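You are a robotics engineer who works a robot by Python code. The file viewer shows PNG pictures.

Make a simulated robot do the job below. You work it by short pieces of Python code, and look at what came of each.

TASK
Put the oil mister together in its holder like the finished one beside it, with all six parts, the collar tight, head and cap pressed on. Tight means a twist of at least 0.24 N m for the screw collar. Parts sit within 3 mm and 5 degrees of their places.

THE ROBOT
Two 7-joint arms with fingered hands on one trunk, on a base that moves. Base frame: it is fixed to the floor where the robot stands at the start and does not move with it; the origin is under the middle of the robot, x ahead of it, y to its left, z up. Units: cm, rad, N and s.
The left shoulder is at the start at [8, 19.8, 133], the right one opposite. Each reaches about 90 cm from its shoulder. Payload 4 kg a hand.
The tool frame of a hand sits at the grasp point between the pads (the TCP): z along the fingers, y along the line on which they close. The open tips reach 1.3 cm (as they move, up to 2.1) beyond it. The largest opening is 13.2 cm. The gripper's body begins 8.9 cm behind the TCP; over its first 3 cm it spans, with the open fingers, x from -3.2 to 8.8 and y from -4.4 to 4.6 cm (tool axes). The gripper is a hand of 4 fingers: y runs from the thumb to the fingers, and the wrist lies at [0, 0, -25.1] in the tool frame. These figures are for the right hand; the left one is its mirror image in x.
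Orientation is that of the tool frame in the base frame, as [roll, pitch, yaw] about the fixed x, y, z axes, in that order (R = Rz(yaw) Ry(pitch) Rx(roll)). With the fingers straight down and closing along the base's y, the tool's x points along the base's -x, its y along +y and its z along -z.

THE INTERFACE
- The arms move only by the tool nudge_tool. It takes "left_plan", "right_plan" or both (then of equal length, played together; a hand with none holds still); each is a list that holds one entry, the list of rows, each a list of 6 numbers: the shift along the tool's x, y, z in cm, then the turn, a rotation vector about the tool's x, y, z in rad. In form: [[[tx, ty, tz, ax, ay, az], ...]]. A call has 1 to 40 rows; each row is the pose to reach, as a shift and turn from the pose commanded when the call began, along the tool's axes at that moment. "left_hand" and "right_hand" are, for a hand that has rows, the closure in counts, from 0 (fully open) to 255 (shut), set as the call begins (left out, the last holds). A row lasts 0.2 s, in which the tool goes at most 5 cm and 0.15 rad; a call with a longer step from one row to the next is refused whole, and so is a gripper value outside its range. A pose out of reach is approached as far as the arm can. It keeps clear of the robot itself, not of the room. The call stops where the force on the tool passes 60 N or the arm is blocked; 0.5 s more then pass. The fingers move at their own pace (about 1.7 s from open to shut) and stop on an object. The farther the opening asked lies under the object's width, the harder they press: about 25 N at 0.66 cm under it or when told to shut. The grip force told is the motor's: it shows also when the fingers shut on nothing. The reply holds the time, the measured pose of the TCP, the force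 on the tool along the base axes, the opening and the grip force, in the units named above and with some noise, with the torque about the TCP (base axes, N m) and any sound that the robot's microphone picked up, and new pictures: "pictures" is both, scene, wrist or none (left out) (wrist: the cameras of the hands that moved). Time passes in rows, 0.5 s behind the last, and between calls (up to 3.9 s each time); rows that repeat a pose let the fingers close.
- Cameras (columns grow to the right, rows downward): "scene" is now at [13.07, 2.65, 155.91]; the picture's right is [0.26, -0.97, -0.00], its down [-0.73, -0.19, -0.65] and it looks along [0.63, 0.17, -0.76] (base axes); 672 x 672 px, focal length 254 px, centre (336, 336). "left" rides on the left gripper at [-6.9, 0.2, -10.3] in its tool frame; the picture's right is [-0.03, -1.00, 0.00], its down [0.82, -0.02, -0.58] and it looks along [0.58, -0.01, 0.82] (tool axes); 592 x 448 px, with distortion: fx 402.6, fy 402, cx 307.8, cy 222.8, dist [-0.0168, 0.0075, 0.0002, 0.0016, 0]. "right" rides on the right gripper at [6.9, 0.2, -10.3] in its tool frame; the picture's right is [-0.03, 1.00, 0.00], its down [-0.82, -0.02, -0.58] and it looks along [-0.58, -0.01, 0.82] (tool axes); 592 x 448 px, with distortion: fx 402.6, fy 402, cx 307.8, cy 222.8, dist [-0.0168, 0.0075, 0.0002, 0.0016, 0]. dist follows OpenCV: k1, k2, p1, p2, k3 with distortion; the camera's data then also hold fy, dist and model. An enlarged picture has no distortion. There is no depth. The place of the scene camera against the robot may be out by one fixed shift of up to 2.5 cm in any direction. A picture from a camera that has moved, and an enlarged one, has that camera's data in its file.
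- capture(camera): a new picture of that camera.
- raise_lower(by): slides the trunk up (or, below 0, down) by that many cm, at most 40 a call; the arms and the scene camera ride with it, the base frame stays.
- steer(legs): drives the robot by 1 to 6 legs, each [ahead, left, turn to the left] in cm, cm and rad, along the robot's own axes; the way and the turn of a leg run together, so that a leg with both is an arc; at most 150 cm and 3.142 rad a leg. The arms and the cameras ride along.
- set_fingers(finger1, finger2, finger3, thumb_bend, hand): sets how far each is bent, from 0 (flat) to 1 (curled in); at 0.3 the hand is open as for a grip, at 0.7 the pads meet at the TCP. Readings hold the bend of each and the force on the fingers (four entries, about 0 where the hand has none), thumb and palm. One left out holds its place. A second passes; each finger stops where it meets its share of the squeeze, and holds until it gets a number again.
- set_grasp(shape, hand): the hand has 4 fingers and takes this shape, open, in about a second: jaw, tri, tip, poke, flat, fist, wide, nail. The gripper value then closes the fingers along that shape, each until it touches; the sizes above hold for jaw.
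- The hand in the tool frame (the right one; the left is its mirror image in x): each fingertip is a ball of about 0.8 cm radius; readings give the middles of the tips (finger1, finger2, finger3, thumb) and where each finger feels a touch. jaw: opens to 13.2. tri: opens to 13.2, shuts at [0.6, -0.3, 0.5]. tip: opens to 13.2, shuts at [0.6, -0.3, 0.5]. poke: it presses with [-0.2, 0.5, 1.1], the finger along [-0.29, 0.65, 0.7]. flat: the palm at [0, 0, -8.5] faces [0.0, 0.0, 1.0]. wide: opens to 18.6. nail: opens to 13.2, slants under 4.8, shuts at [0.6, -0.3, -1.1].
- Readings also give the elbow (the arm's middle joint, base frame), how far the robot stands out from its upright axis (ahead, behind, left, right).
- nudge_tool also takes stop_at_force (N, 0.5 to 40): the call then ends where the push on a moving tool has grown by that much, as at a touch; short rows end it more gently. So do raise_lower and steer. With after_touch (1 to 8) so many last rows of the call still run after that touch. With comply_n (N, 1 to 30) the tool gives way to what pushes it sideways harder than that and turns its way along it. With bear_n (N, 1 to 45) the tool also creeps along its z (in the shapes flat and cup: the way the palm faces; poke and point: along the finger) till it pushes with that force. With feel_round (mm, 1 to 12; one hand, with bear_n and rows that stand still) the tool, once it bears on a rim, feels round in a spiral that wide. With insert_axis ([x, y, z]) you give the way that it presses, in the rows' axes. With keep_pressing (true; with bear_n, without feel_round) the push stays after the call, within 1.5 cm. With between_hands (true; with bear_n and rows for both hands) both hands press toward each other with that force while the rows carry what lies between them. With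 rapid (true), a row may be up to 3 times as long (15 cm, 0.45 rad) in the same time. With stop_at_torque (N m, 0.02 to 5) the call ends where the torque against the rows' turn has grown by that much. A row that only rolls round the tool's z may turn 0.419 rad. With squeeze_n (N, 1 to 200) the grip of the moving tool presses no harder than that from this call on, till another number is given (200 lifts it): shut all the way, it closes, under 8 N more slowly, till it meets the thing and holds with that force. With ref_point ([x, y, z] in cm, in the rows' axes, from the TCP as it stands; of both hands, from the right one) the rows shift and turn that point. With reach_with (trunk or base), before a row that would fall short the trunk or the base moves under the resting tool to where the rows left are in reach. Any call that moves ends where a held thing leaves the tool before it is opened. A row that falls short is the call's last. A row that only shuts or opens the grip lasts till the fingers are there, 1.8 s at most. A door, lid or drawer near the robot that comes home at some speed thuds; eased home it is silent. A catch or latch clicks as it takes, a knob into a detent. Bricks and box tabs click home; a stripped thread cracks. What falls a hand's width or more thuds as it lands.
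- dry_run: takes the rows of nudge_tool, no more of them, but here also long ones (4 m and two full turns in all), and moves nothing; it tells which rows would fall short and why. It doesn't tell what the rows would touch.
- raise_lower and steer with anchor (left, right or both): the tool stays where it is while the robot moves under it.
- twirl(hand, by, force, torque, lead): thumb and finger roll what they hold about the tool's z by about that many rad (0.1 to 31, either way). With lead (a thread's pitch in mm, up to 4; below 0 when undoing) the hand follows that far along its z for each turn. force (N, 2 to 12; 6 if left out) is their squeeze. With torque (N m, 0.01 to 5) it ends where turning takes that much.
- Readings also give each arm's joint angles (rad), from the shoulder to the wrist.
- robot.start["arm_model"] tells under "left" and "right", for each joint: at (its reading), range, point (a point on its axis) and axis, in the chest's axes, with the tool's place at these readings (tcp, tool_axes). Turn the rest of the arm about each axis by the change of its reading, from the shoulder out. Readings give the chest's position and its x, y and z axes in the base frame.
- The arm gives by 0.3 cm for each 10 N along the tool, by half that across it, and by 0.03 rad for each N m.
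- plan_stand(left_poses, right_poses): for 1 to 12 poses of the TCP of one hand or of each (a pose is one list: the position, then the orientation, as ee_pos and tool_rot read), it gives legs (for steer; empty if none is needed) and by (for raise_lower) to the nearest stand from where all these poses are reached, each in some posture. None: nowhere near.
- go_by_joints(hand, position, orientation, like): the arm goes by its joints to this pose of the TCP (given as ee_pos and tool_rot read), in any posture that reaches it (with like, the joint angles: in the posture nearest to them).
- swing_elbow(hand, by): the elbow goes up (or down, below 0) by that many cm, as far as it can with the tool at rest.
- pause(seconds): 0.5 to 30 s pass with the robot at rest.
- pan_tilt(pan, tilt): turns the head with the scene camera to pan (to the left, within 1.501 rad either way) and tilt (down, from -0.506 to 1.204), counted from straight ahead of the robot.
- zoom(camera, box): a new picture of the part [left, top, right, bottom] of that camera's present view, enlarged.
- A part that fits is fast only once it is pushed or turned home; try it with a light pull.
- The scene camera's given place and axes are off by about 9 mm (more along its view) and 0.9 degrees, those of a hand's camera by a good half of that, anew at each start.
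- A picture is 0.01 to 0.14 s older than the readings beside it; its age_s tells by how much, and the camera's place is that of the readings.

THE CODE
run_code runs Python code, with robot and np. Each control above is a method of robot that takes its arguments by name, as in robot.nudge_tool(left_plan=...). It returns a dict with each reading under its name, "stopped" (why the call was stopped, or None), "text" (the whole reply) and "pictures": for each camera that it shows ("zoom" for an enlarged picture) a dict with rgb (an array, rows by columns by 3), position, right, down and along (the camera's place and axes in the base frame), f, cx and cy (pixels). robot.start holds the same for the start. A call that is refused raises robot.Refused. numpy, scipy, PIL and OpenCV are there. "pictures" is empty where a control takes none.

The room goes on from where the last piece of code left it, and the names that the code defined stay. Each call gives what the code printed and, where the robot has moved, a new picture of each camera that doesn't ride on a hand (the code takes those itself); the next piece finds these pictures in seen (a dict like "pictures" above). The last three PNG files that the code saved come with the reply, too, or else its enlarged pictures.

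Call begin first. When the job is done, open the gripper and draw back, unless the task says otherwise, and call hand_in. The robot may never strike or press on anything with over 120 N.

Request:
begin()

```text
The code runs in /workdir/runs/start0.
time: 0.0
left_ee_pos: [41.46, 19.69, 98.68]
left_tool_rot: [3.141, -0.001, -3.141]
left_force: [-0.6, -0.4, -0.5]
left_wrist_torque: [-0.01, -0.01, 0.02]
left_width: 13.21
left_grip_force: 0.0
left_shape: jaw
left_bend: [0.3, 0.3, 0.3, 0.3]
left_finger forces: [0.1, 0.0, 0.0, 0.0, 0.1, 0.0]
left_fingertips: [[-1.81, 7.46, 0.5], [1.8, 7.4, 0.49], [1.79, -7.37, 0.6], [-1.8, -7.41, 0.47]]
left_joint angles: [-0.002, -0.726, 1.66, 1.105, 1.925, 2.777, -2.787]
left_elbow: [12.55, 19.69, 113.41]
right_ee_pos: [36.98, -11.63, 98.69]
right_tool_rot: [3.14, -0.002, -3.141]
right_force: [-0.1, 0.0, -0.7]
right_wrist_torque: [0.0, -0.01, 0.02]
right_width: 13.2
right_grip_force: 0.0
right_shape: jaw
right_bend: [0.3, 0.3, 0.3, 0.3]
right_finger forces: [0.0, 0.1, 0.1, 0.0, 0.0, 0.0]
right_fingertips: [[1.83, 7.36, 0.52], [-1.85, 7.44, 0.54], [-1.89, -7.48, 0.49], [1.76, -7.41, 0.48]]
right_joint angles: [-0.274, -0.873, 1.646, 1.286, 1.847, 2.861, 0.55]
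right_elbow: [9.47, -19.72, 112.63]
trunk travel left (down, up): [-73.9, 10.1]
robot x, y, heading: [-0.24, 0.25, -0.001]
stands out: [50.9, 27.5, 28.1, 29.9]
chest position: [0.07, 0.12, 133.05]
chest axes: [[1.0, 0.0, -0.0011], [0.0, 1.0, -0.0001], [0.0011, 0.0001, 1.0]]
head pan, tilt: [0.26, 0.86]
at 0 s; pictures: scene
```

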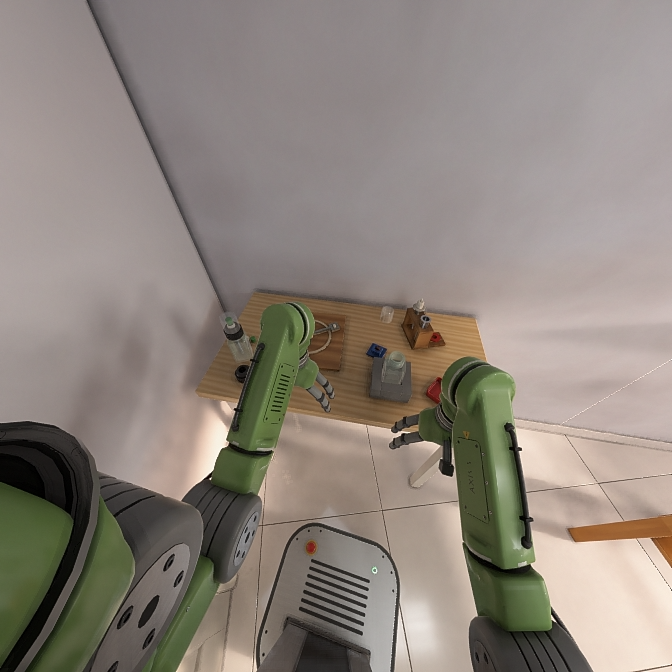

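```python
print(robot.start.keys())
print(robot.start['arm_model'])
r=robot.zoom(camera='scene', box=[190,270,500,440])
r=robot.zoom(camera='scene', box=[350,290,462,402])
r=robot.zoom(camera='scene', box=[200,290,312,402])
```

```text
dict_keys(['stopped', 'text', 'time', 'left_ee_pos', 'left_tool_rot', 'left_force', 'left_wrist_torque', 'left_width', 'left_grip_force', 'left_shape', 'left_bend', 'left_finger forces', 'left_fingertips', 'left_joint angles', 'left_elbow', 'right_ee_pos', 'right_tool_rot', 'right_force', 'right_wrist_torque', 'right_width', 'right_grip_force', 'right_shape', 'right_bend', 'right_finger forces', 'right_fingertips', 'right_joint angles', 'right_elbow', 'trunk travel left (down, up)', 'robot x, y, heading', 'stands out', 'chest position', 'chest axes', 'head pan, tilt', 'pictures', 'arm_model'])
{'left': {'at': [-0.00122, -0.72641, 1.65998, 1.10427, 1.92423, 2.77664, -2.78694], 'range': [[-1.8675, 1.8675], [-1.15192, 2.16421], [-0.45379, 1.65806], [0.03491, 2.56563], [-2.86234, 2.86234], [-2.86234, 2.86234], [-3.00197, 3.00197]], 'point': [[7.84, 19.74, 10.03], [7.85, 19.74, 0.02], [-3.29, 19.75, -12.54], [12.36, 19.73, -19.62], [22.7, 19.72, -18.43], [41.21, 19.7, -9.06], [41.22, 19.7, -16.06]], 'axis': [[-0.0011, -0.0001, 1.0], [-0.0012, -1.0, -0.0001], [-0.0012, -1.0, -0.0001], [-0.0012, -1.0, -0.0001], [-0.8924, 0.0011, -0.4513], [-0.8126, 0.3006, 0.4993], [-0.0012, -0.0001, 1.0]], 'slides': [False, False, False, False, False, False, False], 'tcp': [41.24, 19.7, -34.2], 'tool_axes': [[-1.0, -0.0001, -0.0012], [-0.0001, 1.0, 0.0001], [0.0012, 0.0001, -1.0]]}, 'right': {'at': [-0.27314, -0.87179, 1.64654, 1.28561, 1.84708, 2.8599, 0.54943], 'range': [[-1.8675, 1.8675], [-1.15192, 2.16421], [-0.45379, 1.65806], [0.03491, 2.56563], [-2.86234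, 2.86234], [-2.86234, 2.86234], [-3.00197, 3.00197]], 'point': [[7.84, -19.77, 10.03], [7.85, -19.77, 0.02], [-4.52, -23.24, -10.8], [9.28, -19.37, -20.26], [19.21, -16.59, -18.84], [36.83, -11.65, -9.07], [36.84, -11.65, -16.07]], 'axis': [[0.0011, 0.0001, -1.0], [0.2698, -0.9629, 0.0002], [0.2698, -0.9629, 0.0002], [0.2698, -0.9629, 0.0002], [0.8493, 0.238, 0.4712], [0.7391, 0.4522, -0.4992], [0.0012, 0.0002, -1.0]], 'slides': [False, False, False, False, False, False, False], 'tcp': [36.86, -11.65, -34.2], 'tool_axes': [[-1.0, 0.0001, -0.0012], [0.0001, 1.0, 0.0002], [0.0012, 0.0002, -1.0]]}}
at 0 s; pictures: 002_zoom.png, 003_zoom.png, 004_zoom.png
```

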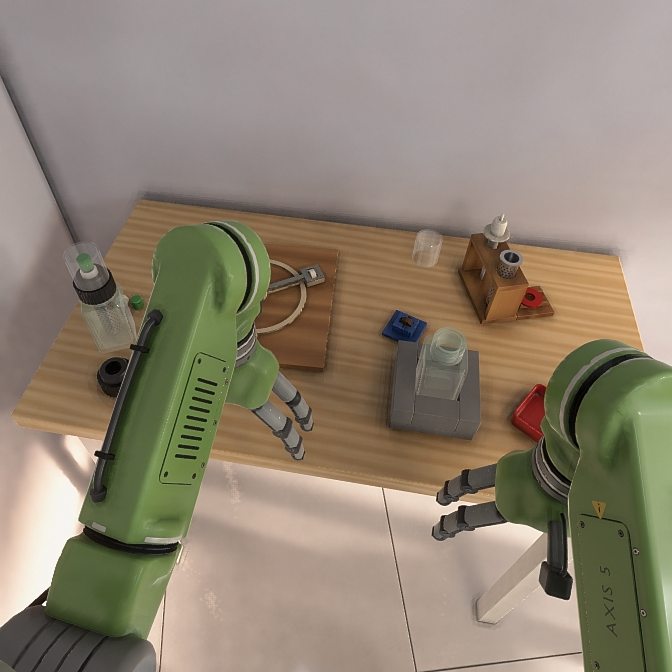

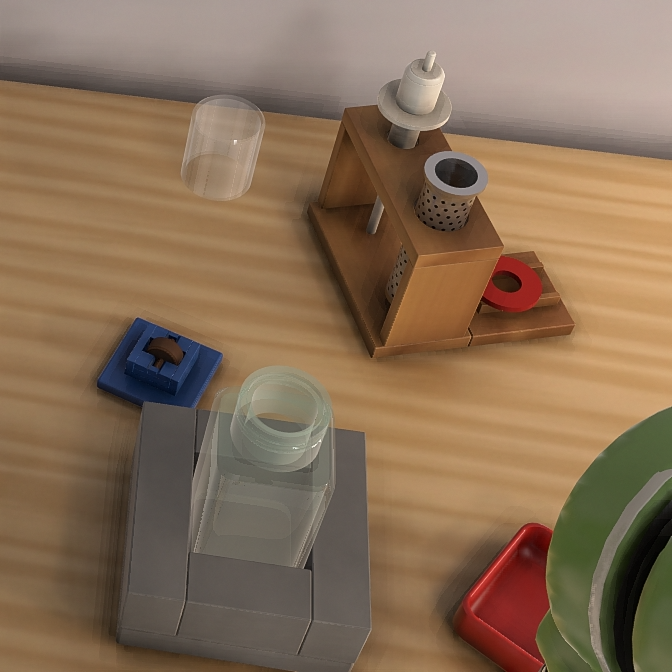

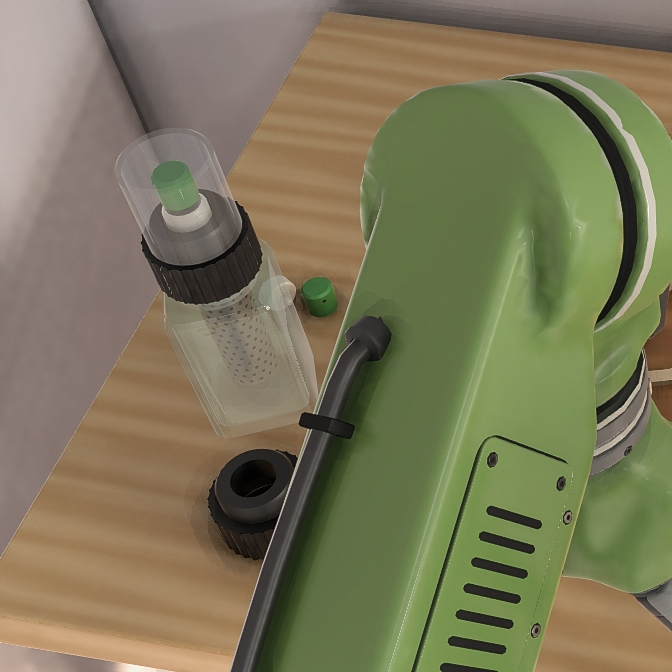

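```python
import cv2, os, json
from PIL import Image
from scipy.spatial.transform import Rotation as Rot
np.set_printoptions(precision=3, suppress=True, linewidth=160)
def save(p,name):
    Image.fromarray(np.asarray(p['rgb']).astype(np.uint8)).save(name)
rl=robot.capture(camera='left'); rr=robot.capture(camera='right')
print(rl.keys())
print({k:v for k,v in rl['pictures']['left'].items() if k!='rgb'})
print({k:v for k,v in rr['pictures']['right'].items() if k!='rgb'})
print({k:v for k,v in robot.start['pictures']['scene'].items() if k!='rgb'})
save(rl['pictures']['left'],'l.png'); save(rr['pictures']['right'],'r.png')
print(rl['text'])
print(os.listdir('.'))
```

```text
dict_keys(['stopped', 'text', 'taken', 'pictures'])
{'position': array([ 48.36,  19.95, 109.1 ]), 'right': array([ 0.024, -1.   ,  0.001]), 'down': array([-0.815, -0.019,  0.579]), 'along': array([-0.579, -0.015, -0.815]), 'f': 402.6, 'cx': 307.8, 'cy': 222.8, 'fy': 402.0, 'dist': array([-0.017,  0.007,  0.   ,  0.002,  0.   ]), 'model': 'radial', 'age_s': 0.031}
{'position': array([ 30.19, -11.53, 109.  ]), 'right': array([0.024, 1.   , 0.   ]), 'down': array([ 0.817, -0.02 ,  0.577]), 'along': array([ 0.577, -0.014, -0.817]), 'f': 402.6, 'cx': 307.8, 'cy': 222.8, 'fy': 402.0, 'dist': array([-0.017,  0.007,  0.   ,  0.002,  0.   ]), 'model': 'radial', 'age_s': 0.048}
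{'position': array([ 13.07,   2.65, 155.91]), 'right': array([ 0.257, -0.967, -0.   ]), 'down': array([-0.733, -0.195, -0.652]), 'along': array([ 0.63 ,  0.167, -0.758]), 'f': 254.5, 'cx': 336.0, 'cy': 336.0, 'age_s': 0.039}
taken
['now.json', '.link', 'r.png', '.new', '.mark', '.shown', 'l.png', 'printed.txt', 'pics']
at 0 s; pictures: l.png, r.png
```

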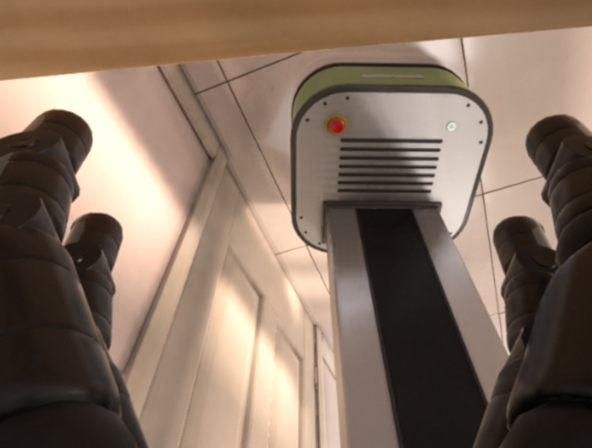

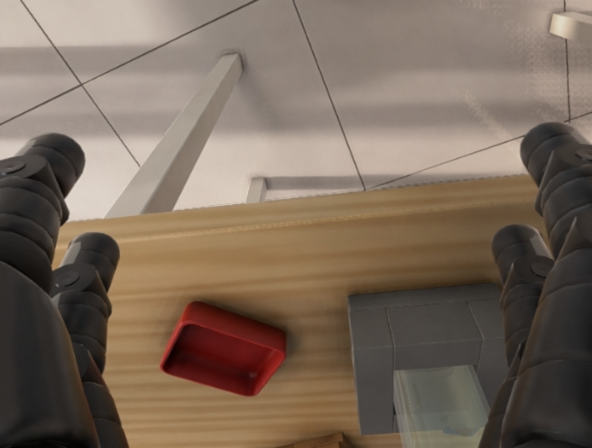

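```python
def ray(p,u,v):
    f=p['f']; fy=p.get('fy',f)
    if p.get('dist') is not None and np.any(np.asarray(p['dist'])!=0):
        K=np.array([[f,0,p['cx']],[0,fy,p['cy']],[0,0,1]])
        x,y=cv2.undistortPoints(np.array([[[u,v]]],float),K,np.asarray(p['dist'],float))[0,0]
    else:
        x=(u-p['cx'])/f; y=(v-p['cy'])/fy
    d=np.asarray(p['along'])+x*np.asarray(p['right'])+y*np.asarray(p['down'])
    return np.asarray(p['position'],float), d/np.linalg.norm(d)
def onz(p,u,v,z):
    o,d=ray(p,u,v); return o+d*(z-o[2])/d[2]
def tri(obs):
    A=np.zeros((3,3)); b=np.zeros(3); rs=[]
    for p,u,v in obs:
        o,d=ray(p,u,v); M=np.eye(3)-np.outer(d,d); A+=M; b+=M@o; rs.append((o,M))
    X=np.linalg.solve(A,b)
    return X,[round(float(np.linalg.norm(M@(X-o))),2) for o,M in rs]
def proj(p,X):
    X=np.atleast_2d(X)-np.asarray(p['position'])
    x=X@np.asarray(p['right']); y=X@np.asarray(p['down']); z=X@np.asarray(p['along'])
    x=x/z; y=y/z
    if p.get('dist') is not None:
        k1,k2,p1,p2,k3=p['dist']; r2=x*x+y*y; s=1+k1*r2+k2*r2**2+k3*r2**3
        x,y=x*s+2*p1*x*y+p2*(r2+2*x*x), y*s+p1*(r2+2*y*y)+2*p2*x*y
    return np.stack([p['cx']+p['f']*x,p['cy']+p.get('fy',p['f'])*y],-1)
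def zoom(cam,box):
    return robot.zoom(camera=cam,box=[float(b) for b in box])['pictures']['zoom']
z1=zoom('scene',[190,270,500,440])
print({k:v for k,v in z1.items() if k!='rgb'})
pr=rr['pictures']['right']
X,e=tri([(z1,472,439),(pr,349,296)]); print(X,e)
zt=X[2]
for n,(u,v) in dict(tl=(141,200),tr=(619,257),bl=(14,423),cap=(425,260),collar=(115,385),head=(137,305),model=(118,345),rack=(483,322),blue=(404,330),holderFL=(389,428)).items():
    print(n,onz(z1,u,v,zt))
```

```text
{'position': array([ 13.07,   2.65, 155.91]), 'right': array([ 0.257, -0.967, -0.   ]), 'down': array([-0.733, -0.195, -0.652]), 'along': array([ 0.63 ,  0.167, -0.758]), 'f': 551.7, 'cx': 316.5, 'cy': 294.8, 'age_s': 0.039}
[49.969 -8.878 89.318] [0.41, 0.41]
tl [82.532 55.019 89.318]
tr [ 89.645 -29.926  89.318]
bl [36.407 50.384 89.318]
cap [80.525  1.684 89.318]
collar [45.123 40.268 89.318]
head [59.127 43.991 89.318]
model [51.417 43.163 89.318]
rack [69.608 -8.627 89.318]
blue [64.997  2.791 89.318]
holderFL [48.457  2.171 89.318]
at 0 s; pictures: 007_zoom.png
```

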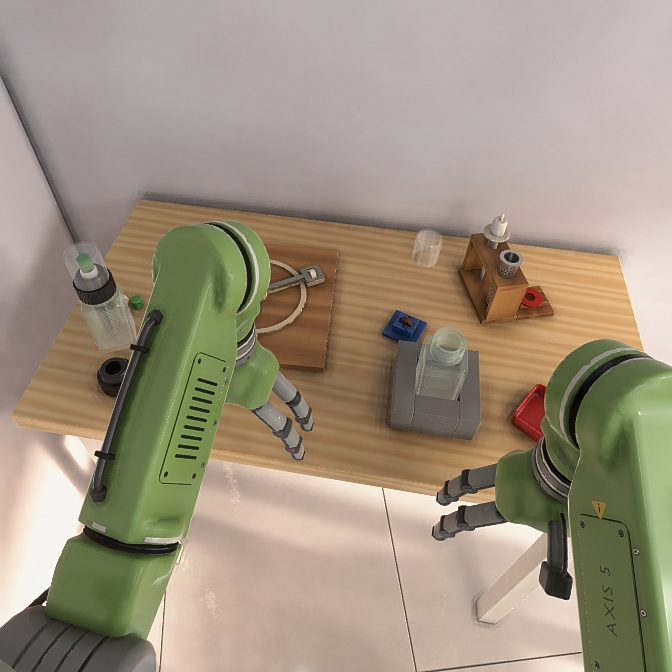

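```python
S={'last':robot.start}
def upd(r):
    if 'left_ee_pos' in r or 'right_ee_pos' in r:
        d=dict(S['last']); d.update(r); S['last']=d
    return r
def RM(rpy): return Rot.from_euler('xyz',rpy).as_matrix()
def pose(h):
    r=S['last']; return np.array(r[h+'_ee_pos'],float), RM(r[h+'_tool_rot'])
def brief(r,h):
    print(h,'t',r['time'],'pos',r[h+'_ee_pos'],'rot',r[h+'_tool_rot'],'F',r[h+'_force'],'T',r[h+'_wrist_torque'],'w',r[h+'_width'],'gf',r[h+'_grip_force'],'stopped',r['stopped'])
r=upd(robot.raise_lower(by=8))
print(r['text'])
for i in range(4):
    r=upd(robot.pause(seconds=0.5)); brief(r,'left'); brief(r,'right'); print(r['robot x, y, heading'], r['chest position'])
```

```text
time: 1.5
left_ee_pos: [41.35, 19.71, 106.73]
left_tool_rot: [3.141, -0.001, -3.141]
left_force: [0.4, 0.1, -0.3]
left_wrist_torque: [-0.02, -0.01, -0.02]
left_width: 13.21
left_grip_force: 0.0
left_shape: jaw
left_bend: [0.3, 0.3, 0.3, 0.3]
left_finger forces: [0.1, 0.1, 0.0, 0.1, 0.0, 0.0]
left_fingertips: [[-1.81, 7.46, 0.5], [1.8, 7.4, 0.49], [1.79, -7.37, 0.6], [-1.8, -7.41, 0.47]]
left_joint angles: [-0.002, -0.731, 1.676, 1.093, 1.92, 2.782, -2.791]
left_elbow: [12.31, 19.98, 121.39]
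right_ee_pos: [37.1, -11.76, 106.73]
right_tool_rot: [3.14, -0.002, -3.141]
right_force: [-0.4, 0.0, -0.4]
right_wrist_torque: [0.04, 0.0, 0.01]
right_width: 13.2
right_grip_force: 0.1
right_shape: jaw
right_bend: [0.3, 0.3, 0.3, 0.3]
right_finger forces: [0.0, 0.0, 0.0, 0.1, 0.0, 0.0]
right_fingertips: [[1.83, 7.36, 0.52], [-1.85, 7.44, 0.54], [-1.89, -7.48, 0.49], [1.76, -7.41, 0.48]]
right_joint angles: [-0.271, -0.88, 1.667, 1.272, 1.852, 2.855, 0.552]
right_elbow: [9.48, -19.45, 120.85]
trunk travel left (down, up): [-81.9, 2.1]
robot x, y, heading: [-0.24, 0.25, -0.001]
stands out: [50.9, 27.5, 28.0, 29.9]
chest position: [0.19, 0.01, 140.72]
chest axes: [[1.0, 0.0, -0.001], [0.0, 1.0, -0.0001], [0.001, 0.0001, 1.0]]
head pan, tilt: [0.26, 0.86]
left t 2.0 pos [41.35, 19.71, 106.75] rot [3.141, -0.001, -3.141] F [0.1, 0.0, 0.3] T [-0.02, 0.01, 0.0] w 13.21 gf 0.1 stopped None
right t 2.0 pos [37.1, -11.75, 106.74] rot [3.14, -0.002, -3.141] F [-0.3, 0.2, 0.7] T [0.03, -0.02, -0.04] w 13.2 gf 0.0 stopped None
[-0.24, 0.25, -0.001] [0.2, 0.01, 140.72]
left t 2.5 pos [41.37, 19.71, 106.76] rot [3.141, -0.001, -3.141] F [0.2, -0.2, 0.5] T [0.02, 0.04, 0.03] w 13.21 gf 0.1 stopped None
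right t 2.5 pos [37.1, -11.75, 106.74] rot [3.14, -0.002, -3.141] F [-0.6, -0.8, 0.7] T [0.01, 0.03, 0.03] w 13.2 gf 0.1 stopped None
[-0.24, 0.25, -0.001] [0.21, 0.01, 140.72]
left t 3.0 pos [41.36, 19.71, 106.76] rot [3.141, -0.001, -3.141] F [-0.5, 0.0, -0.2] T [-0.02, 0.0, -0.01] w 13.21 gf 0.1 stopped None
right t 3.0 pos [37.1, -11.75, 106.75] rot [3.14, -0.002, -3.141] F [0.5, 1.1, 0.7] T [-0.01, 0.01, 0.01] w 13.2 gf 0.1 stopped None
[-0.24, 0.25, -0.001] [0.21, 0.01, 140.72]
left t 3.5 pos [41.36, 19.71, 106.77] rot [3.141, -0.001, -3.141] F [0.7, -0.1, -0.8] T [0.0, -0.03, 0.02] w 13.21 gf 0.0 stopped None
right t 3.5 pos [37.1, -11.75, 106.75] rot [3.14, -0.002, -3.141] F [-0.8, 0.6, 0.1] T [0.0, -0.02, 0.02] w 13.2 gf 0.1 stopped None
[-0.24, 0.25, -0.001] [0.21, 0.01, 140.72]
at 4 s; pictures: scene
```

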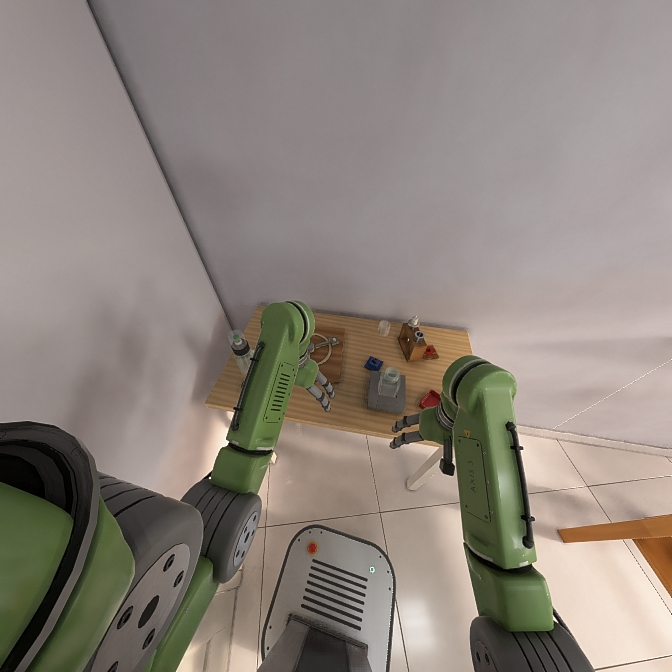

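```python
from scipy.spatial.transform import Slerp
from scipy.optimize import least_squares
DOWN=np.diag([-1.,1.,-1.])
def Rz(a): return Rot.from_euler('z',a).as_matrix()
def Ry(a): return Rot.from_euler('y',a).as_matrix()
def Rx(a): return Rot.from_euler('x',a).as_matrix()
def down(yaw=0): return Rz(yaw)@DOWN
def rpy(R): return Rot.from_matrix(R).as_euler('xyz')
def mkrows(h,wps,step=3.0,astep=0.12,start=None):
    p0,R0=start if start is not None else pose(h)
    rows=[]; pc,Rc=p0,R0
    for p,R in wps:
        p=np.array(p,float) if p is not None else pc
        R=Rc if R is None else R
        rv=Rot.from_matrix(Rc.T@R).as_rotvec()
        n=max(1,int(np.ceil(max(np.linalg.norm(p-pc)/step,np.linalg.norm(rv)/astep)-1e-6)))
        for i in range(1,n+1):
            pi=pc+(p-pc)*i/n; Ri=Rc@Rot.from_rotvec(rv*i/n).as_matrix()
            rows.append([float(x) for x in np.r_[R0.T@(pi-p0),Rot.from_matrix(R0.T@Ri).as_rotvec()]])
        pc,Rc=p,R
    return rows
def send(h,rows,grip=None,quiet=False,**kw):
    a={h+'_plan':[rows]}
    if grip is not None: a[h+'_hand']=int(grip)
    r=upd(robot.nudge_tool(**a,**kw))
    if not quiet: brief(r,h)
    return r
def move(h,p=None,R=None,step=3.0,astep=0.12,grip=None,hold=0,quiet=False,**kw):
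    rows=mkrows(h,[(p,R)],step,astep)
    rows+= [rows[-1]]*hold
    assert len(rows)<=40, len(rows)
    return send(h,rows,grip,quiet,**kw)
def dry(h,wps,step=4,astep=0.14):
    rows=mkrows(h,wps,1000,1.5)
    r=robot.dry_run(**{h+'_plan':[rows]}); return r['text']
AM=robot.start['arm_model']
def fk(h,q,full=False):
    m=AM[h]; T=np.eye(4); pts=[]
    for i in range(7):
        a=np.array(m['axis'][i]); a=a/np.linalg.norm(a); p=np.array(m['point'][i])
        pts.append(T[:3,:3]@p+T[:3,3])
        R=Rot.from_rotvec(a*(q[i]-m['at'][i])).as_matrix(); Ti=np.eye(4); Ti[:3,:3]=R; Ti[:3,3]=p-R@p
        T=T@Ti
    P=T[:3,:3]@np.array(m['tcp'])+T[:3,3]; R=T[:3,:3]@np.array(m['tool_axes']).T
    return (P,R,pts) if full else (P,R)
def chest():
    r=S['last']; return np.array(r['chest position']), np.array(r['chest axes']).T
def ik(h,p,R,q0=None,ch=None,margin=0.02):
    c,C=ch if ch is not None else chest()
    pl=C.T@(np.array(p)-c); Rl=C.T@R
    rg=np.array(AM[h]['range']); q0=np.array(S['last'][h+'_joint angles'] if q0 is None else q0)
    lo,hi=rg[:,0]+margin,rg[:,1]-margin
    q0=np.clip(q0,lo+1e-4,hi-1e-4)
    def f(q):
        P,RR=fk(h,q); return np.r_[P-pl,30*Rot.from_matrix(RR@Rl.T).as_rotvec(),0.03*(q-q0)]
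    s=least_squares(f,q0,bounds=(lo,hi),max_nfev=60)
    return s.x,np.linalg.norm(s.fun[:6])
for h in ['left','right']:
    c,C=chest(); P,R=fk(h,S['last'][h+'_joint angles']); print(c+C@P, pose(h)[0])
for p in [(45,-8,115),(50,-8,118),(55,-8,122),(70,-8,115),(78,-5,112),(80,2,95),(55,-3,100)]:
    print(p,ik('right',p,down()))
print(dry('right',[((52,-8,118),down())]))
print(dry('left',[((40,30,115),down(-1.5)),((40,30,115),down(-3.0))]))
print(dry('left',[((40,30,115),down(1.5)),((40,30,115),down(3.0))]))
```

```text
[ 41.404  19.67  106.752] [ 41.36  19.71 106.77]
[ 37.086 -11.703 106.751] [ 37.1  -11.75 106.75]
(45, -8, 115) (array([-0.308, -0.361,  1.638,  0.858,  1.863,  2.842,  0.601]), np.float64(4.490464520532435))
(50, -8, 118) (array([-0.273,  0.084,  1.638,  0.345,  1.864,  2.842,  0.566]), np.float64(3.225908869661421))
(55, -8, 122) (array([-0.245,  0.374,  1.638,  0.055,  1.864,  2.842,  0.538]), np.float64(0.464416630241998))
(70, -8, 115) (array([-0.188,  1.184,  0.232,  0.429,  2.275,  2.338,  0.892]), np.float64(0.0006131482970297602))
(78, -5, 112) (array([-0.208,  1.516, -0.212,  0.329,  2.559,  1.842,  1.197]), np.float64(5.288760568938831))
(80, 2, 95) (array([-0.294,  1.278, -0.212,  0.329,  2.741,  1.406,  1.463]), np.float64(10.4675804663471))
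(55, -3, 100) (array([-0.343,  0.195,  0.871,  0.815,  2.229,  2.403,  1.001]), np.float64(0.0001275801906075123))
right hand would fall short: row 1 (row 1: joint 3, 6 at its end (1 is at the shoulder); short by 18.0 cm and 0.0 rad; no clear posture reaches the last pose from here; it does with the base -7.1 cm ahead and 7.1 to the left; it does with the tool turned by [0.192, -0.192, 0.0] rad about the base axes; with reach_with the robot looks for a place from which the rows are in reach)
right fingertips at the last pose, as now bent (base frame): [[50.1, -0.5, 117.5], [53.7, -0.5, 117.5], [53.7, -15.3, 117.5], [50.1, -15.3, 117.5]]
left hand would fall short: row 1, 2, 3 (row 1: joint 3, 6, 7 at its end (1 is at the shoulder); short by 5.5 cm and 0.611 rad; no clear posture reaches the last pose from here; it does with the base -14.1 cm ahead and 14.1 to the left; it does with the tool turned by [0.419, -0.314, 0.0] rad about the base axes; with reach_with the robot looks for a place from which the rows are in reach)
left fingertips at the last pose, as now bent (base frame): [[39.3, 22.4, 114.4], [42.8, 22.9, 114.5], [40.7, 37.6, 114.4], [37.2, 37.1, 114.4]]
left hand would fall short: row 1, 2 (row 1: joint 3, 6 at its end (1 is at the shoulder); short by 11.9 cm and 1.344 rad; no clear posture reaches the last pose from here; it does with the base -14.1 cm ahead and 14.1 to the left; it does with the tool turned by [0.314, -0.419, 0.0] rad about the base axes; with reach_with the robot looks for a place from which the rows are in reach)
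left fingertips at the last pose, as now bent (base frame): [[37.2, 22.9, 114.4], [40.7, 22.4, 114.5], [42.8, 37.1, 114.4], [39.3, 37.6, 114.4]]
at 4 s; pictures: scene
```

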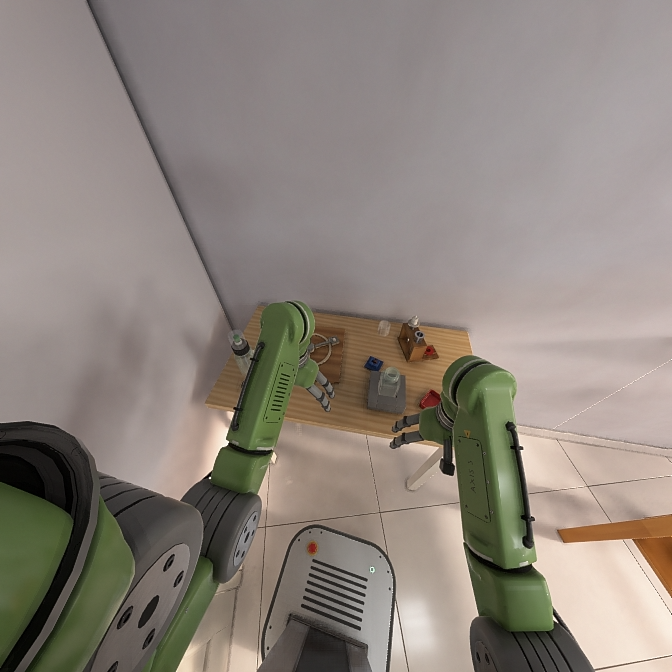

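```python
ch=(np.array([0,0,142.5]),np.eye(3))
for z in [135,130,126,122,118,114,110,105,100,95,90]:
    s=''; q=np.array([0,0.5,0.8,0.5,2,2.6,0.8])
    for d in range(24,76,3):
        q,e=ik('right',(7.84+d,-19.77,z),down(),q0=q,ch=ch)
        s+=' O ' if e<0.1 else ' . '
    print(z,s)
print('   ',''.join('%3d'%d for d in range(24,76,3)))
sc=seen['scene']
for n,(u,v) in dict(wallL=(215,495),wallL2=(235,440),wallF=(560,437),wallF2=(665,450),leg=(410,488),chair=(560,540)).items(): print(n,onz(sc,u,v,0))
```

```text
135  .  .  .  .  .  .  .  .  .  .  .  .  O  .  .  .  .  . 
130  .  .  .  .  .  .  .  .  .  .  .  O  O  O  .  .  .  . 
126  .  .  .  .  .  .  .  .  .  .  O  O  O  O  .  .  .  . 
122  .  .  .  .  .  .  .  .  O  O  O  O  O  O  .  .  .  . 
118  .  .  .  .  .  .  .  .  O  O  O  O  O  O  .  .  .  . 
114  .  .  .  .  .  .  .  O  O  O  O  O  O  O  .  .  .  . 
110  .  .  .  .  .  O  O  O  O  O  O  O  O  O  .  .  .  . 
105  O  O  O  O  O  O  O  O  O  O  O  O  O  O  .  .  .  . 
100  O  O  O  O  O  O  O  O  O  O  O  O  O  .  .  .  .  . 
95  O  O  O  O  O  O  O  O  O  O  O  O  O  .  .  .  .  . 
90  O  O  O  O  O  O  O  O  O  O  O  O  .  .  .  .  .  . 
     24 27 30 33 36 39 42 45 48 51 54 57 60 63 66 69 72 75
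wallL [20.089 73.613  0.   ]
wallL2 [49.576 77.952  0.   ]
wallF [ 103.976 -119.711    0.   ]
wallF2 [ 111.754 -179.491    0.   ]
leg [ 51.12  -30.127   0.   ]
chair [  47.357 -104.576    0.   ]
at 4 s; pictures: none, as the robot has not moved
```

```python
r=upd(robot.raise_lower(by=2))
print(r['trunk travel left (down, up)'], r['chest position'])
wps=[((44,-19,108.8),down()),((52,-19,112),down()),((59,-17,119),down())]
print(dry('right',wps))
wl=[((48,20,110),down(0.8)),((54,20,114),down(1.6)),((58,22,120),down(3.0))]
print(dry('left',wl))
```

```text
[-83.9, 0.1] [0.13, 0.1, 142.73]
every row is in reach
right fingertips at the last pose, as now bent (base frame): [[57.1, -9.5, 118.5], [60.7, -9.5, 118.6], [60.7, -24.3, 118.6], [57.1, -24.3, 118.6]]
every row is in reach
left fingertips at the last pose, as now bent (base frame): [[55.2, 15.0, 119.7], [58.7, 14.5, 119.7], [60.8, 29.1, 119.7], [57.3, 29.6, 119.7]]
at 4 s; pictures: scene
```

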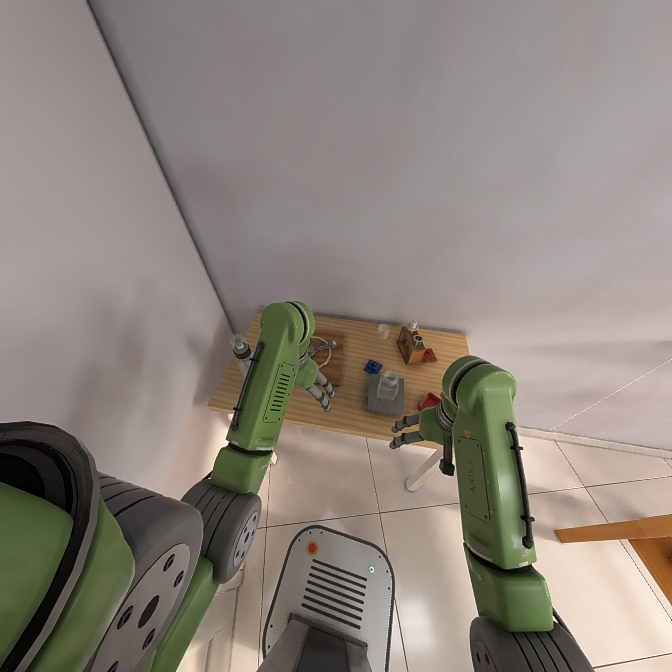

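```python
P={}
def cap(cam,name=None,show=True,flip=False):
    p=robot.capture(camera=cam)['pictures'][cam]
    if name: P[name]=p
    if show: save(p,(name or cam)+'.png')
    return p
r=send('right',mkrows('right',wps))
r=send('left',mkrows('left',wl))
print(r['left_joint angles'], r['right_joint angles'])
cap('left','l1'); cap('right','r1')
```

```text
right t 7.8 pos [58.94, -16.96, 119.04] rot [3.14, -0.002, -3.141] F [-0.2, 0.4, -0.4] T [-0.02, -0.01, 0.0] w 13.2 gf 0.0 stopped None
left t 14.2 pos [57.9, 21.98, 120.23] rot [3.136, 0.0, -0.146] F [-0.4, 0.2, 0.0] T [0.0, -0.02, 0.01] w 13.21 gf 0.0 stopped None
[0.047, 0.318, 1.445, 0.305, 1.831, 2.883, 0.063] [-0.056, 0.351, 1.384, 0.302, 1.927, 2.773, 0.412]
at 14 s; pictures: scene, l1.png, r1.png
```

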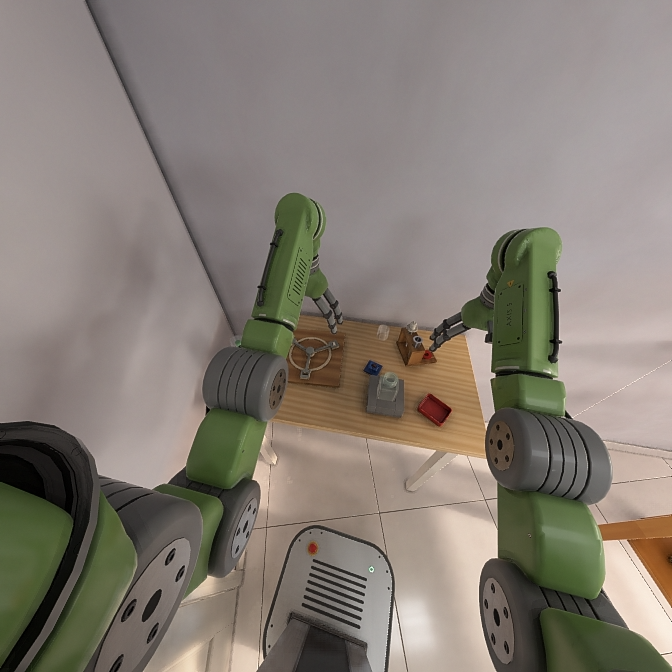

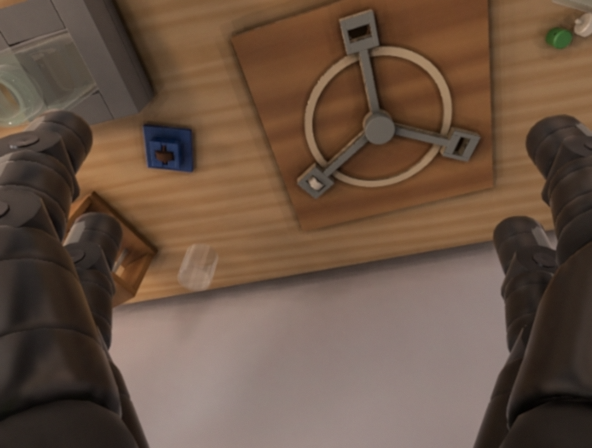

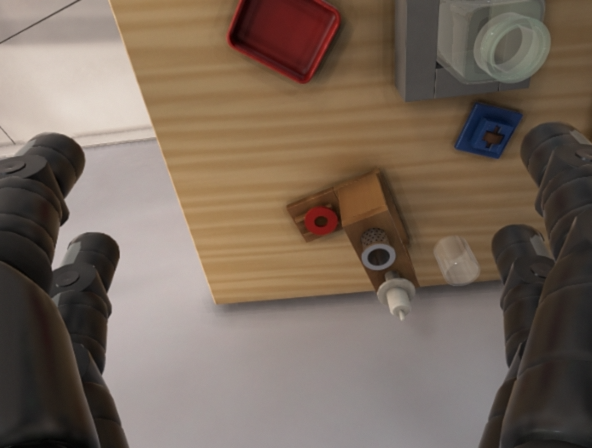

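```python
wl=[((56,27,116),down(4.6))]
print(dry('left',wl))
r=send('left',mkrows('left',wl))
cap('left','l2')
z=zoom('right',[270,150,450,330]); P['r1z']=z; save(z,'r1z.png')
```

```text
every row is in reach
left fingertips at the last pose, as now bent (base frame): [[63.2, 24.5, 115.4], [63.6, 28.1, 115.5], [48.9, 29.7, 115.4], [48.5, 26.1, 115.4]]
left t 17.4 pos [55.95, 27.04, 115.87] rot [3.137, -0.004, 1.461] F [0.1, 0.3, 0.1] T [-0.01, -0.02, 0.0] w 13.21 gf 0.0 stopped None
at 17 s; pictures: scene, l2.png, r1z.png
```

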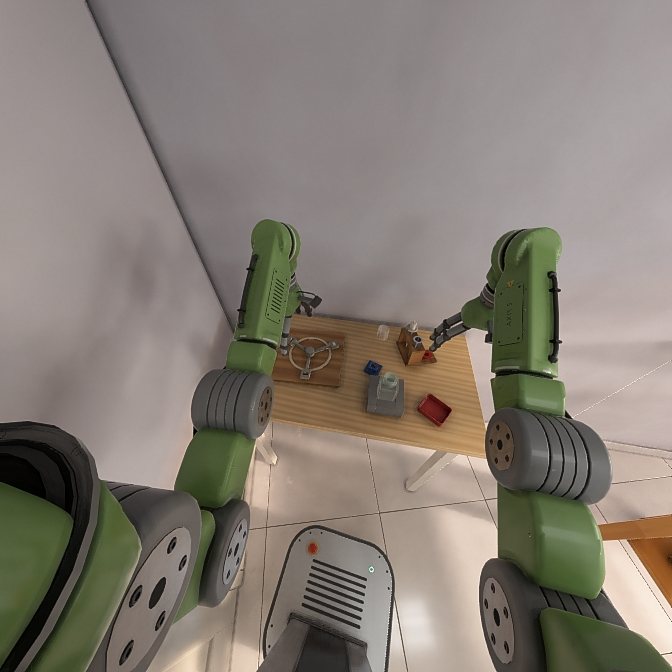

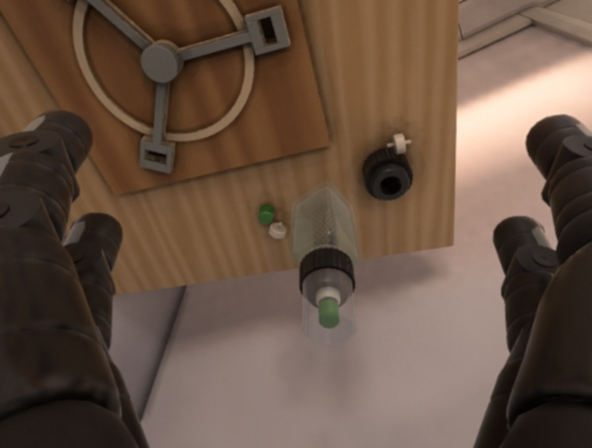

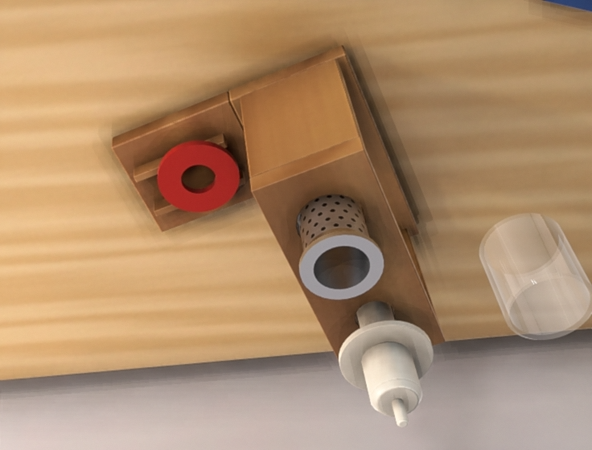

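```python
z=zoom('left',[230,180,400,350]); P['l2a']=z; save(z,'l2a.png')
z=zoom('left',[345,120,435,210]); P['l2b']=z; save(z,'l2b.png')
z=zoom('left',[235,185,310,260]); P['l2c']=z; save(z,'l2c.png')
```

```text
at 17 s; pictures: l2a.png, l2b.png, l2c.png
```

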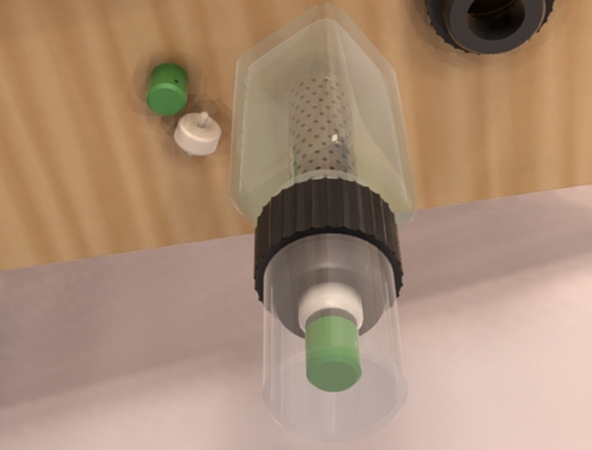

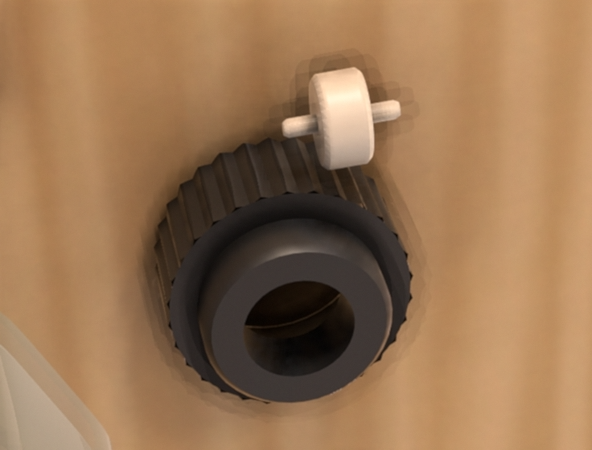

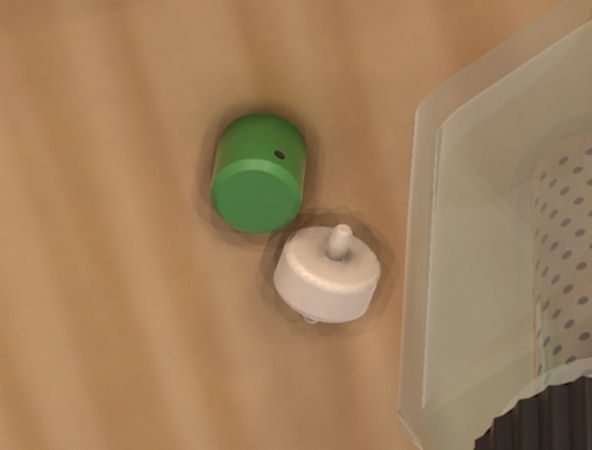

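```python
import time
t0=time.time()
for sh in ['tri','tip','nail']:
    r=upd(robot.set_grasp(shape=sh,hand='right')); print(sh,r['right_width'],r['right_fingertips'],r['right_bend'])
    for g in [150,200,230,255]:
        r=send('right',[[0]*6],grip=g,quiet=True); print('  ',g,r['right_width'],r['right_fingertips'],r['right_bend'])
        if g==200: cap('right','sh_'+sh)
print(time.time()-t0)
```

```text
tri 13.2 [[1.83, 7.36, 0.52], [-1.85, 7.44, 0.54], [-1.89, -7.48, 0.49], [1.76, -7.41, 0.48]] [0.3, 0.3, 0.3, 0.3]
   150 5.27 [[1.77, 3.41, 0.62], [-1.8, 3.33, 0.57], [-1.83, -3.42, 0.57], [1.74, -3.52, 0.56]] [0.54, 0.54, 0.54, 0.54]
   200 2.83 [[1.8, 2.08, 0.56], [-1.73, 2.08, 0.44], [-1.79, -2.02, 0.48], [1.77, -2.12, 0.44]] [0.62, 0.62, 0.62, 0.61]
   230 1.33 [[1.72, 1.41, 0.54], [-1.78, 1.43, 0.51], [-1.86, -1.45, 0.51], [1.82, -1.41, 0.5]] [0.67, 0.67, 0.67, 0.66]
   255 0.0 [[1.86, 0.55, 0.54], [-1.76, 0.51, 0.45], [-1.82, -0.44, 0.5], [1.74, -0.47, 0.53]] [0.71, 0.71, 0.71, 0.7]
tip 12.23 [[1.83, 6.9, 0.74], [-1.83, 6.97, 0.63], [-1.78, -6.97, 0.75], [1.78, -6.91, 0.74]] [0.33, 0.32, 0.32, 0.33]
   150 5.32 [[1.73, 3.52, 0.47], [-1.83, 3.43, 0.57], [-1.85, -3.5, 0.56], [1.8, -3.53, 0.5]] [0.54, 0.54, 0.54, 0.54]
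   200 2.82 [[1.78, 2.18, 0.48], [-1.8, 2.23, 0.57], [-1.79, -2.24, 0.52], [1.76, -2.18, 0.47]] [0.62, 0.62, 0.62, 0.61]
   230 1.36 [[1.85, 1.4, 0.53], [-1.84, 1.36, 0.51], [-1.78, -1.42, 0.47], [1.82, -1.4, 0.51]] [0.66, 0.66, 0.67, 0.66]
   255 0.0 [[1.8, 0.58, 0.48], [-1.8, 0.45, 0.44], [-1.84, -0.5, 0.44], [1.84, -0.42, 0.31]] [0.71, 0.71, 0.71, 0.7]
nail 12.13 [[1.82, 6.55, 0.84], [-1.76, 6.44, 0.87], [-1.8, -6.39, 0.82], [1.73, -6.88, 0.74]] [0.34, 0.35, 0.35, 0.33]
   150 5.32 [[1.8, 3.48, -0.56], [-1.79, 3.51, -0.57], [-1.74, -3.52, -0.57], [1.78, -3.56, -0.57]] [0.56, 0.56, 0.56, 0.41]
   200 3.13 [[1.85, 2.33, -1.07], [-1.86, 2.28, -1.1], [-1.87, -2.3, -1.19], [1.72, -2.26, -1.14]] [0.66, 0.66, 0.66, 0.51]
   230 1.22 [[1.76, 1.25, -1.13], [-1.79, 1.26, -1.09], [-1.75, -1.24, -1.22], [1.79, -1.31, -1.03]] [0.72, 0.72, 0.72, 0.56]
   255 0.01 [[1.8, 0.46, -1.24], [-1.77, 0.47, -1.27], [-1.81, -0.58, -1.22], [1.86, -0.61, -1.18]] [0.76, 0.76, 0.76, 0.86]
18.229097366333008
at 38 s; pictures: scene, sh_tri.png, sh_tip.png, sh_nail.png
```

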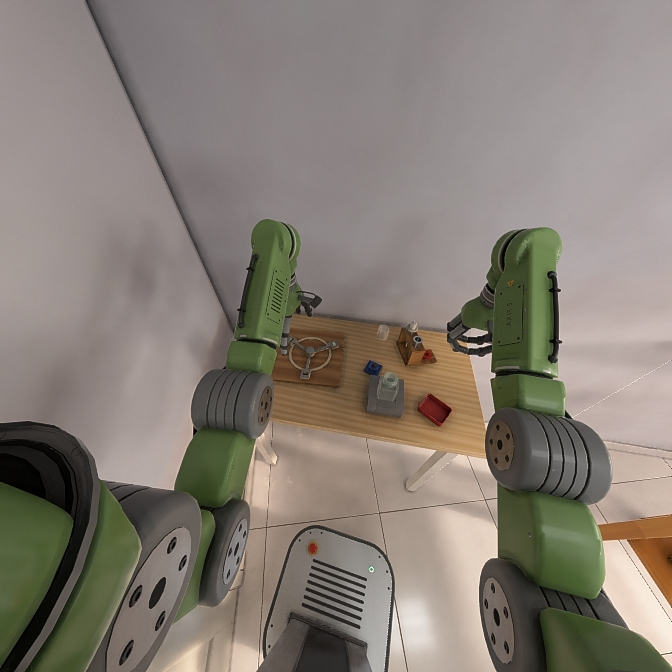

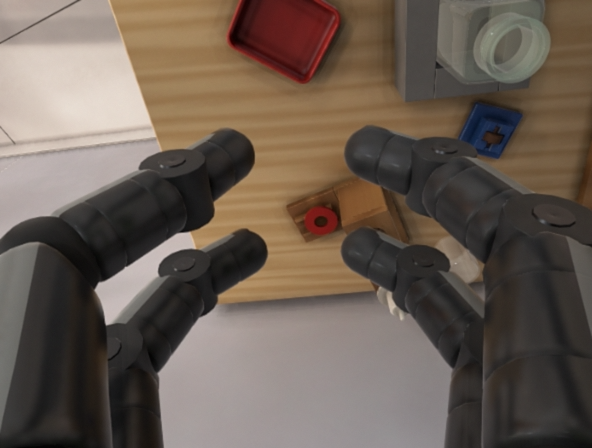

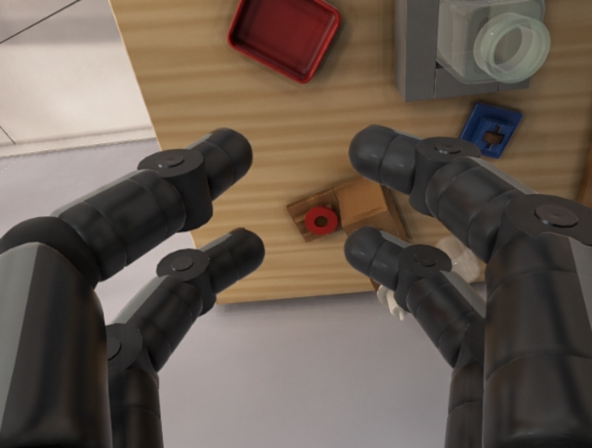

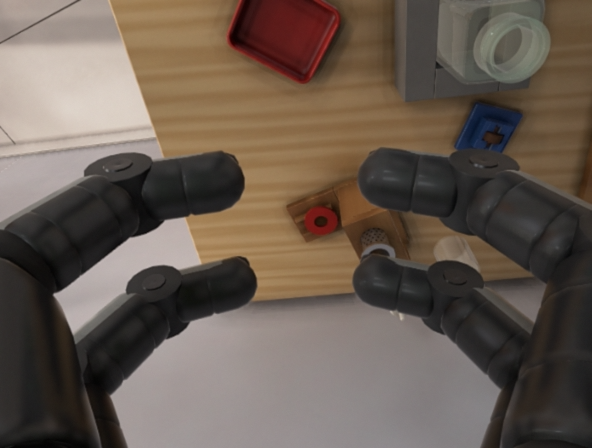

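```python
r=upd(robot.set_grasp(shape='jaw',hand='right'))
r=send('right',[[0]*6]*2,grip=0)
def hires(cam,s=3,box=None):
    W,H=(672,672) if cam=='scene' else (592,448)
    if box is None: box=[0,0,W,H]
    tw,th=W/s,H/s
    nx=int(np.ceil((box[2]-box[0])/tw-1e-6)); ny=int(np.ceil((box[3]-box[1])/th-1e-6))
    xs=np.linspace(box[0],box[2]-tw,nx) if nx>1 else [ (box[0]+box[2]-tw)/2 ]
    ys=np.linspace(box[1],box[3]-th,ny) if ny>1 else [ (box[1]+box[3]-th)/2 ]
    tiles=[]
    for y in ys:
        for x in xs:
            x=min(max(x,0),W-tw); y=min(max(y,0),H-th)
            tiles.append(zoom(cam,[x,y,x+tw,y+th]))
    f=tiles[0]['f']
    x0=min(-t['cx']*f/t['f'] for t in tiles); y0=min(-t['cy']*f/t['f'] for t in tiles)
    x1=max((W-t['cx'])*f/t['f'] for t in tiles); y1=max((H-t['cy'])*f/t['f'] for t in tiles)
    w,h=int(round(x1-x0)),int(round(y1-y0))
    acc=np.zeros((h,w,3),np.float32); wt=np.zeros((h,w),np.float32)
    for t in tiles:
        k=f/t['f']; M=np.array([[k,0,-t['cx']*k-x0],[0,k,-t['cy']*k-y0]])
        acc+=cv2.warpAffine(np.asarray(t['rgb']).astype(np.float32),M,(w,h)); wt+=cv2.warpAffine(np.ones((H,W),np.float32),M,(w,h))
    img=acc/np.maximum(wt,1e-3)[...,None]
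    bad=(wt<0.2).astype(np.uint8)
    img=np.clip(img,0,255).astype(np.uint8)
    if bad.any(): img=cv2.inpaint(img,bad,2,cv2.INPAINT_TELEA)
    p={k:np.mean([t[k] for t in tiles],0) for k in ['position','right','down','along']}
    p.update(rgb=img,f=f,cx=-x0,cy=-y0,cam=cam)
    if cam!='scene': p['tcp'],p['R']=pose(cam); p['tips']=np.array(S['last'][cam+'_fingertips'])
    p['tiles']=[{k:v for k,v in t.items() if k!='rgb'} for t in tiles]
    return p
t0=time.time()
p=hires('right',2); P['R0']=p; print(time.time()-t0,p['rgb'].shape); 
for t in p['tiles']: print(t)
save(p,'a.png')
```

```text
right t 39.5 pos [58.92, -16.97, 119.06] rot [3.14, -0.002, -3.141] F [0.1, 0.5, 0.0] T [-0.01, 0.0, -0.02] w 13.13 gf 0.0 stopped None
3.517796754837036 (895, 1178, 3)
{'position': array([ 52.01, -16.78, 129.54]), 'right': array([ 0.026,  1.   , -0.001]), 'down': array([ 0.817, -0.02 ,  0.576]), 'along': array([ 0.576, -0.016, -0.818]), 'f': 793.8, 'cx': 615.1, 'cy': 446.6, 'age_s': 0.029}
{'position': array([ 52.01, -16.78, 129.54]), 'right': array([ 0.026,  1.   , -0.001]), 'down': array([ 0.817, -0.02 ,  0.576]), 'along': array([ 0.576, -0.016, -0.818]), 'f': 800.6, 'cx': 23.9, 'cy': 447.4, 'age_s': 0.029}
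{'position': array([ 52.01, -16.78, 129.54]), 'right': array([ 0.026,  1.   , -0.001]), 'down': array([ 0.817, -0.02 ,  0.576]), 'along': array([ 0.576, -0.016, -0.818]), 'f': 794.1, 'cx': 615.1, 'cy': -1.0, 'age_s': 0.029}
{'position': array([ 52.01, -16.78, 129.54]), 'right': array([ 0.026,  1.   , -0.001]), 'down': array([ 0.817, -0.02 ,  0.576]), 'along': array([ 0.576, -0.016, -0.818]), 'f': 801.1, 'cx': 23.9, 'cy': -1.8, 'age_s': 0.029}
at 40 s; pictures: scene, a.png
```

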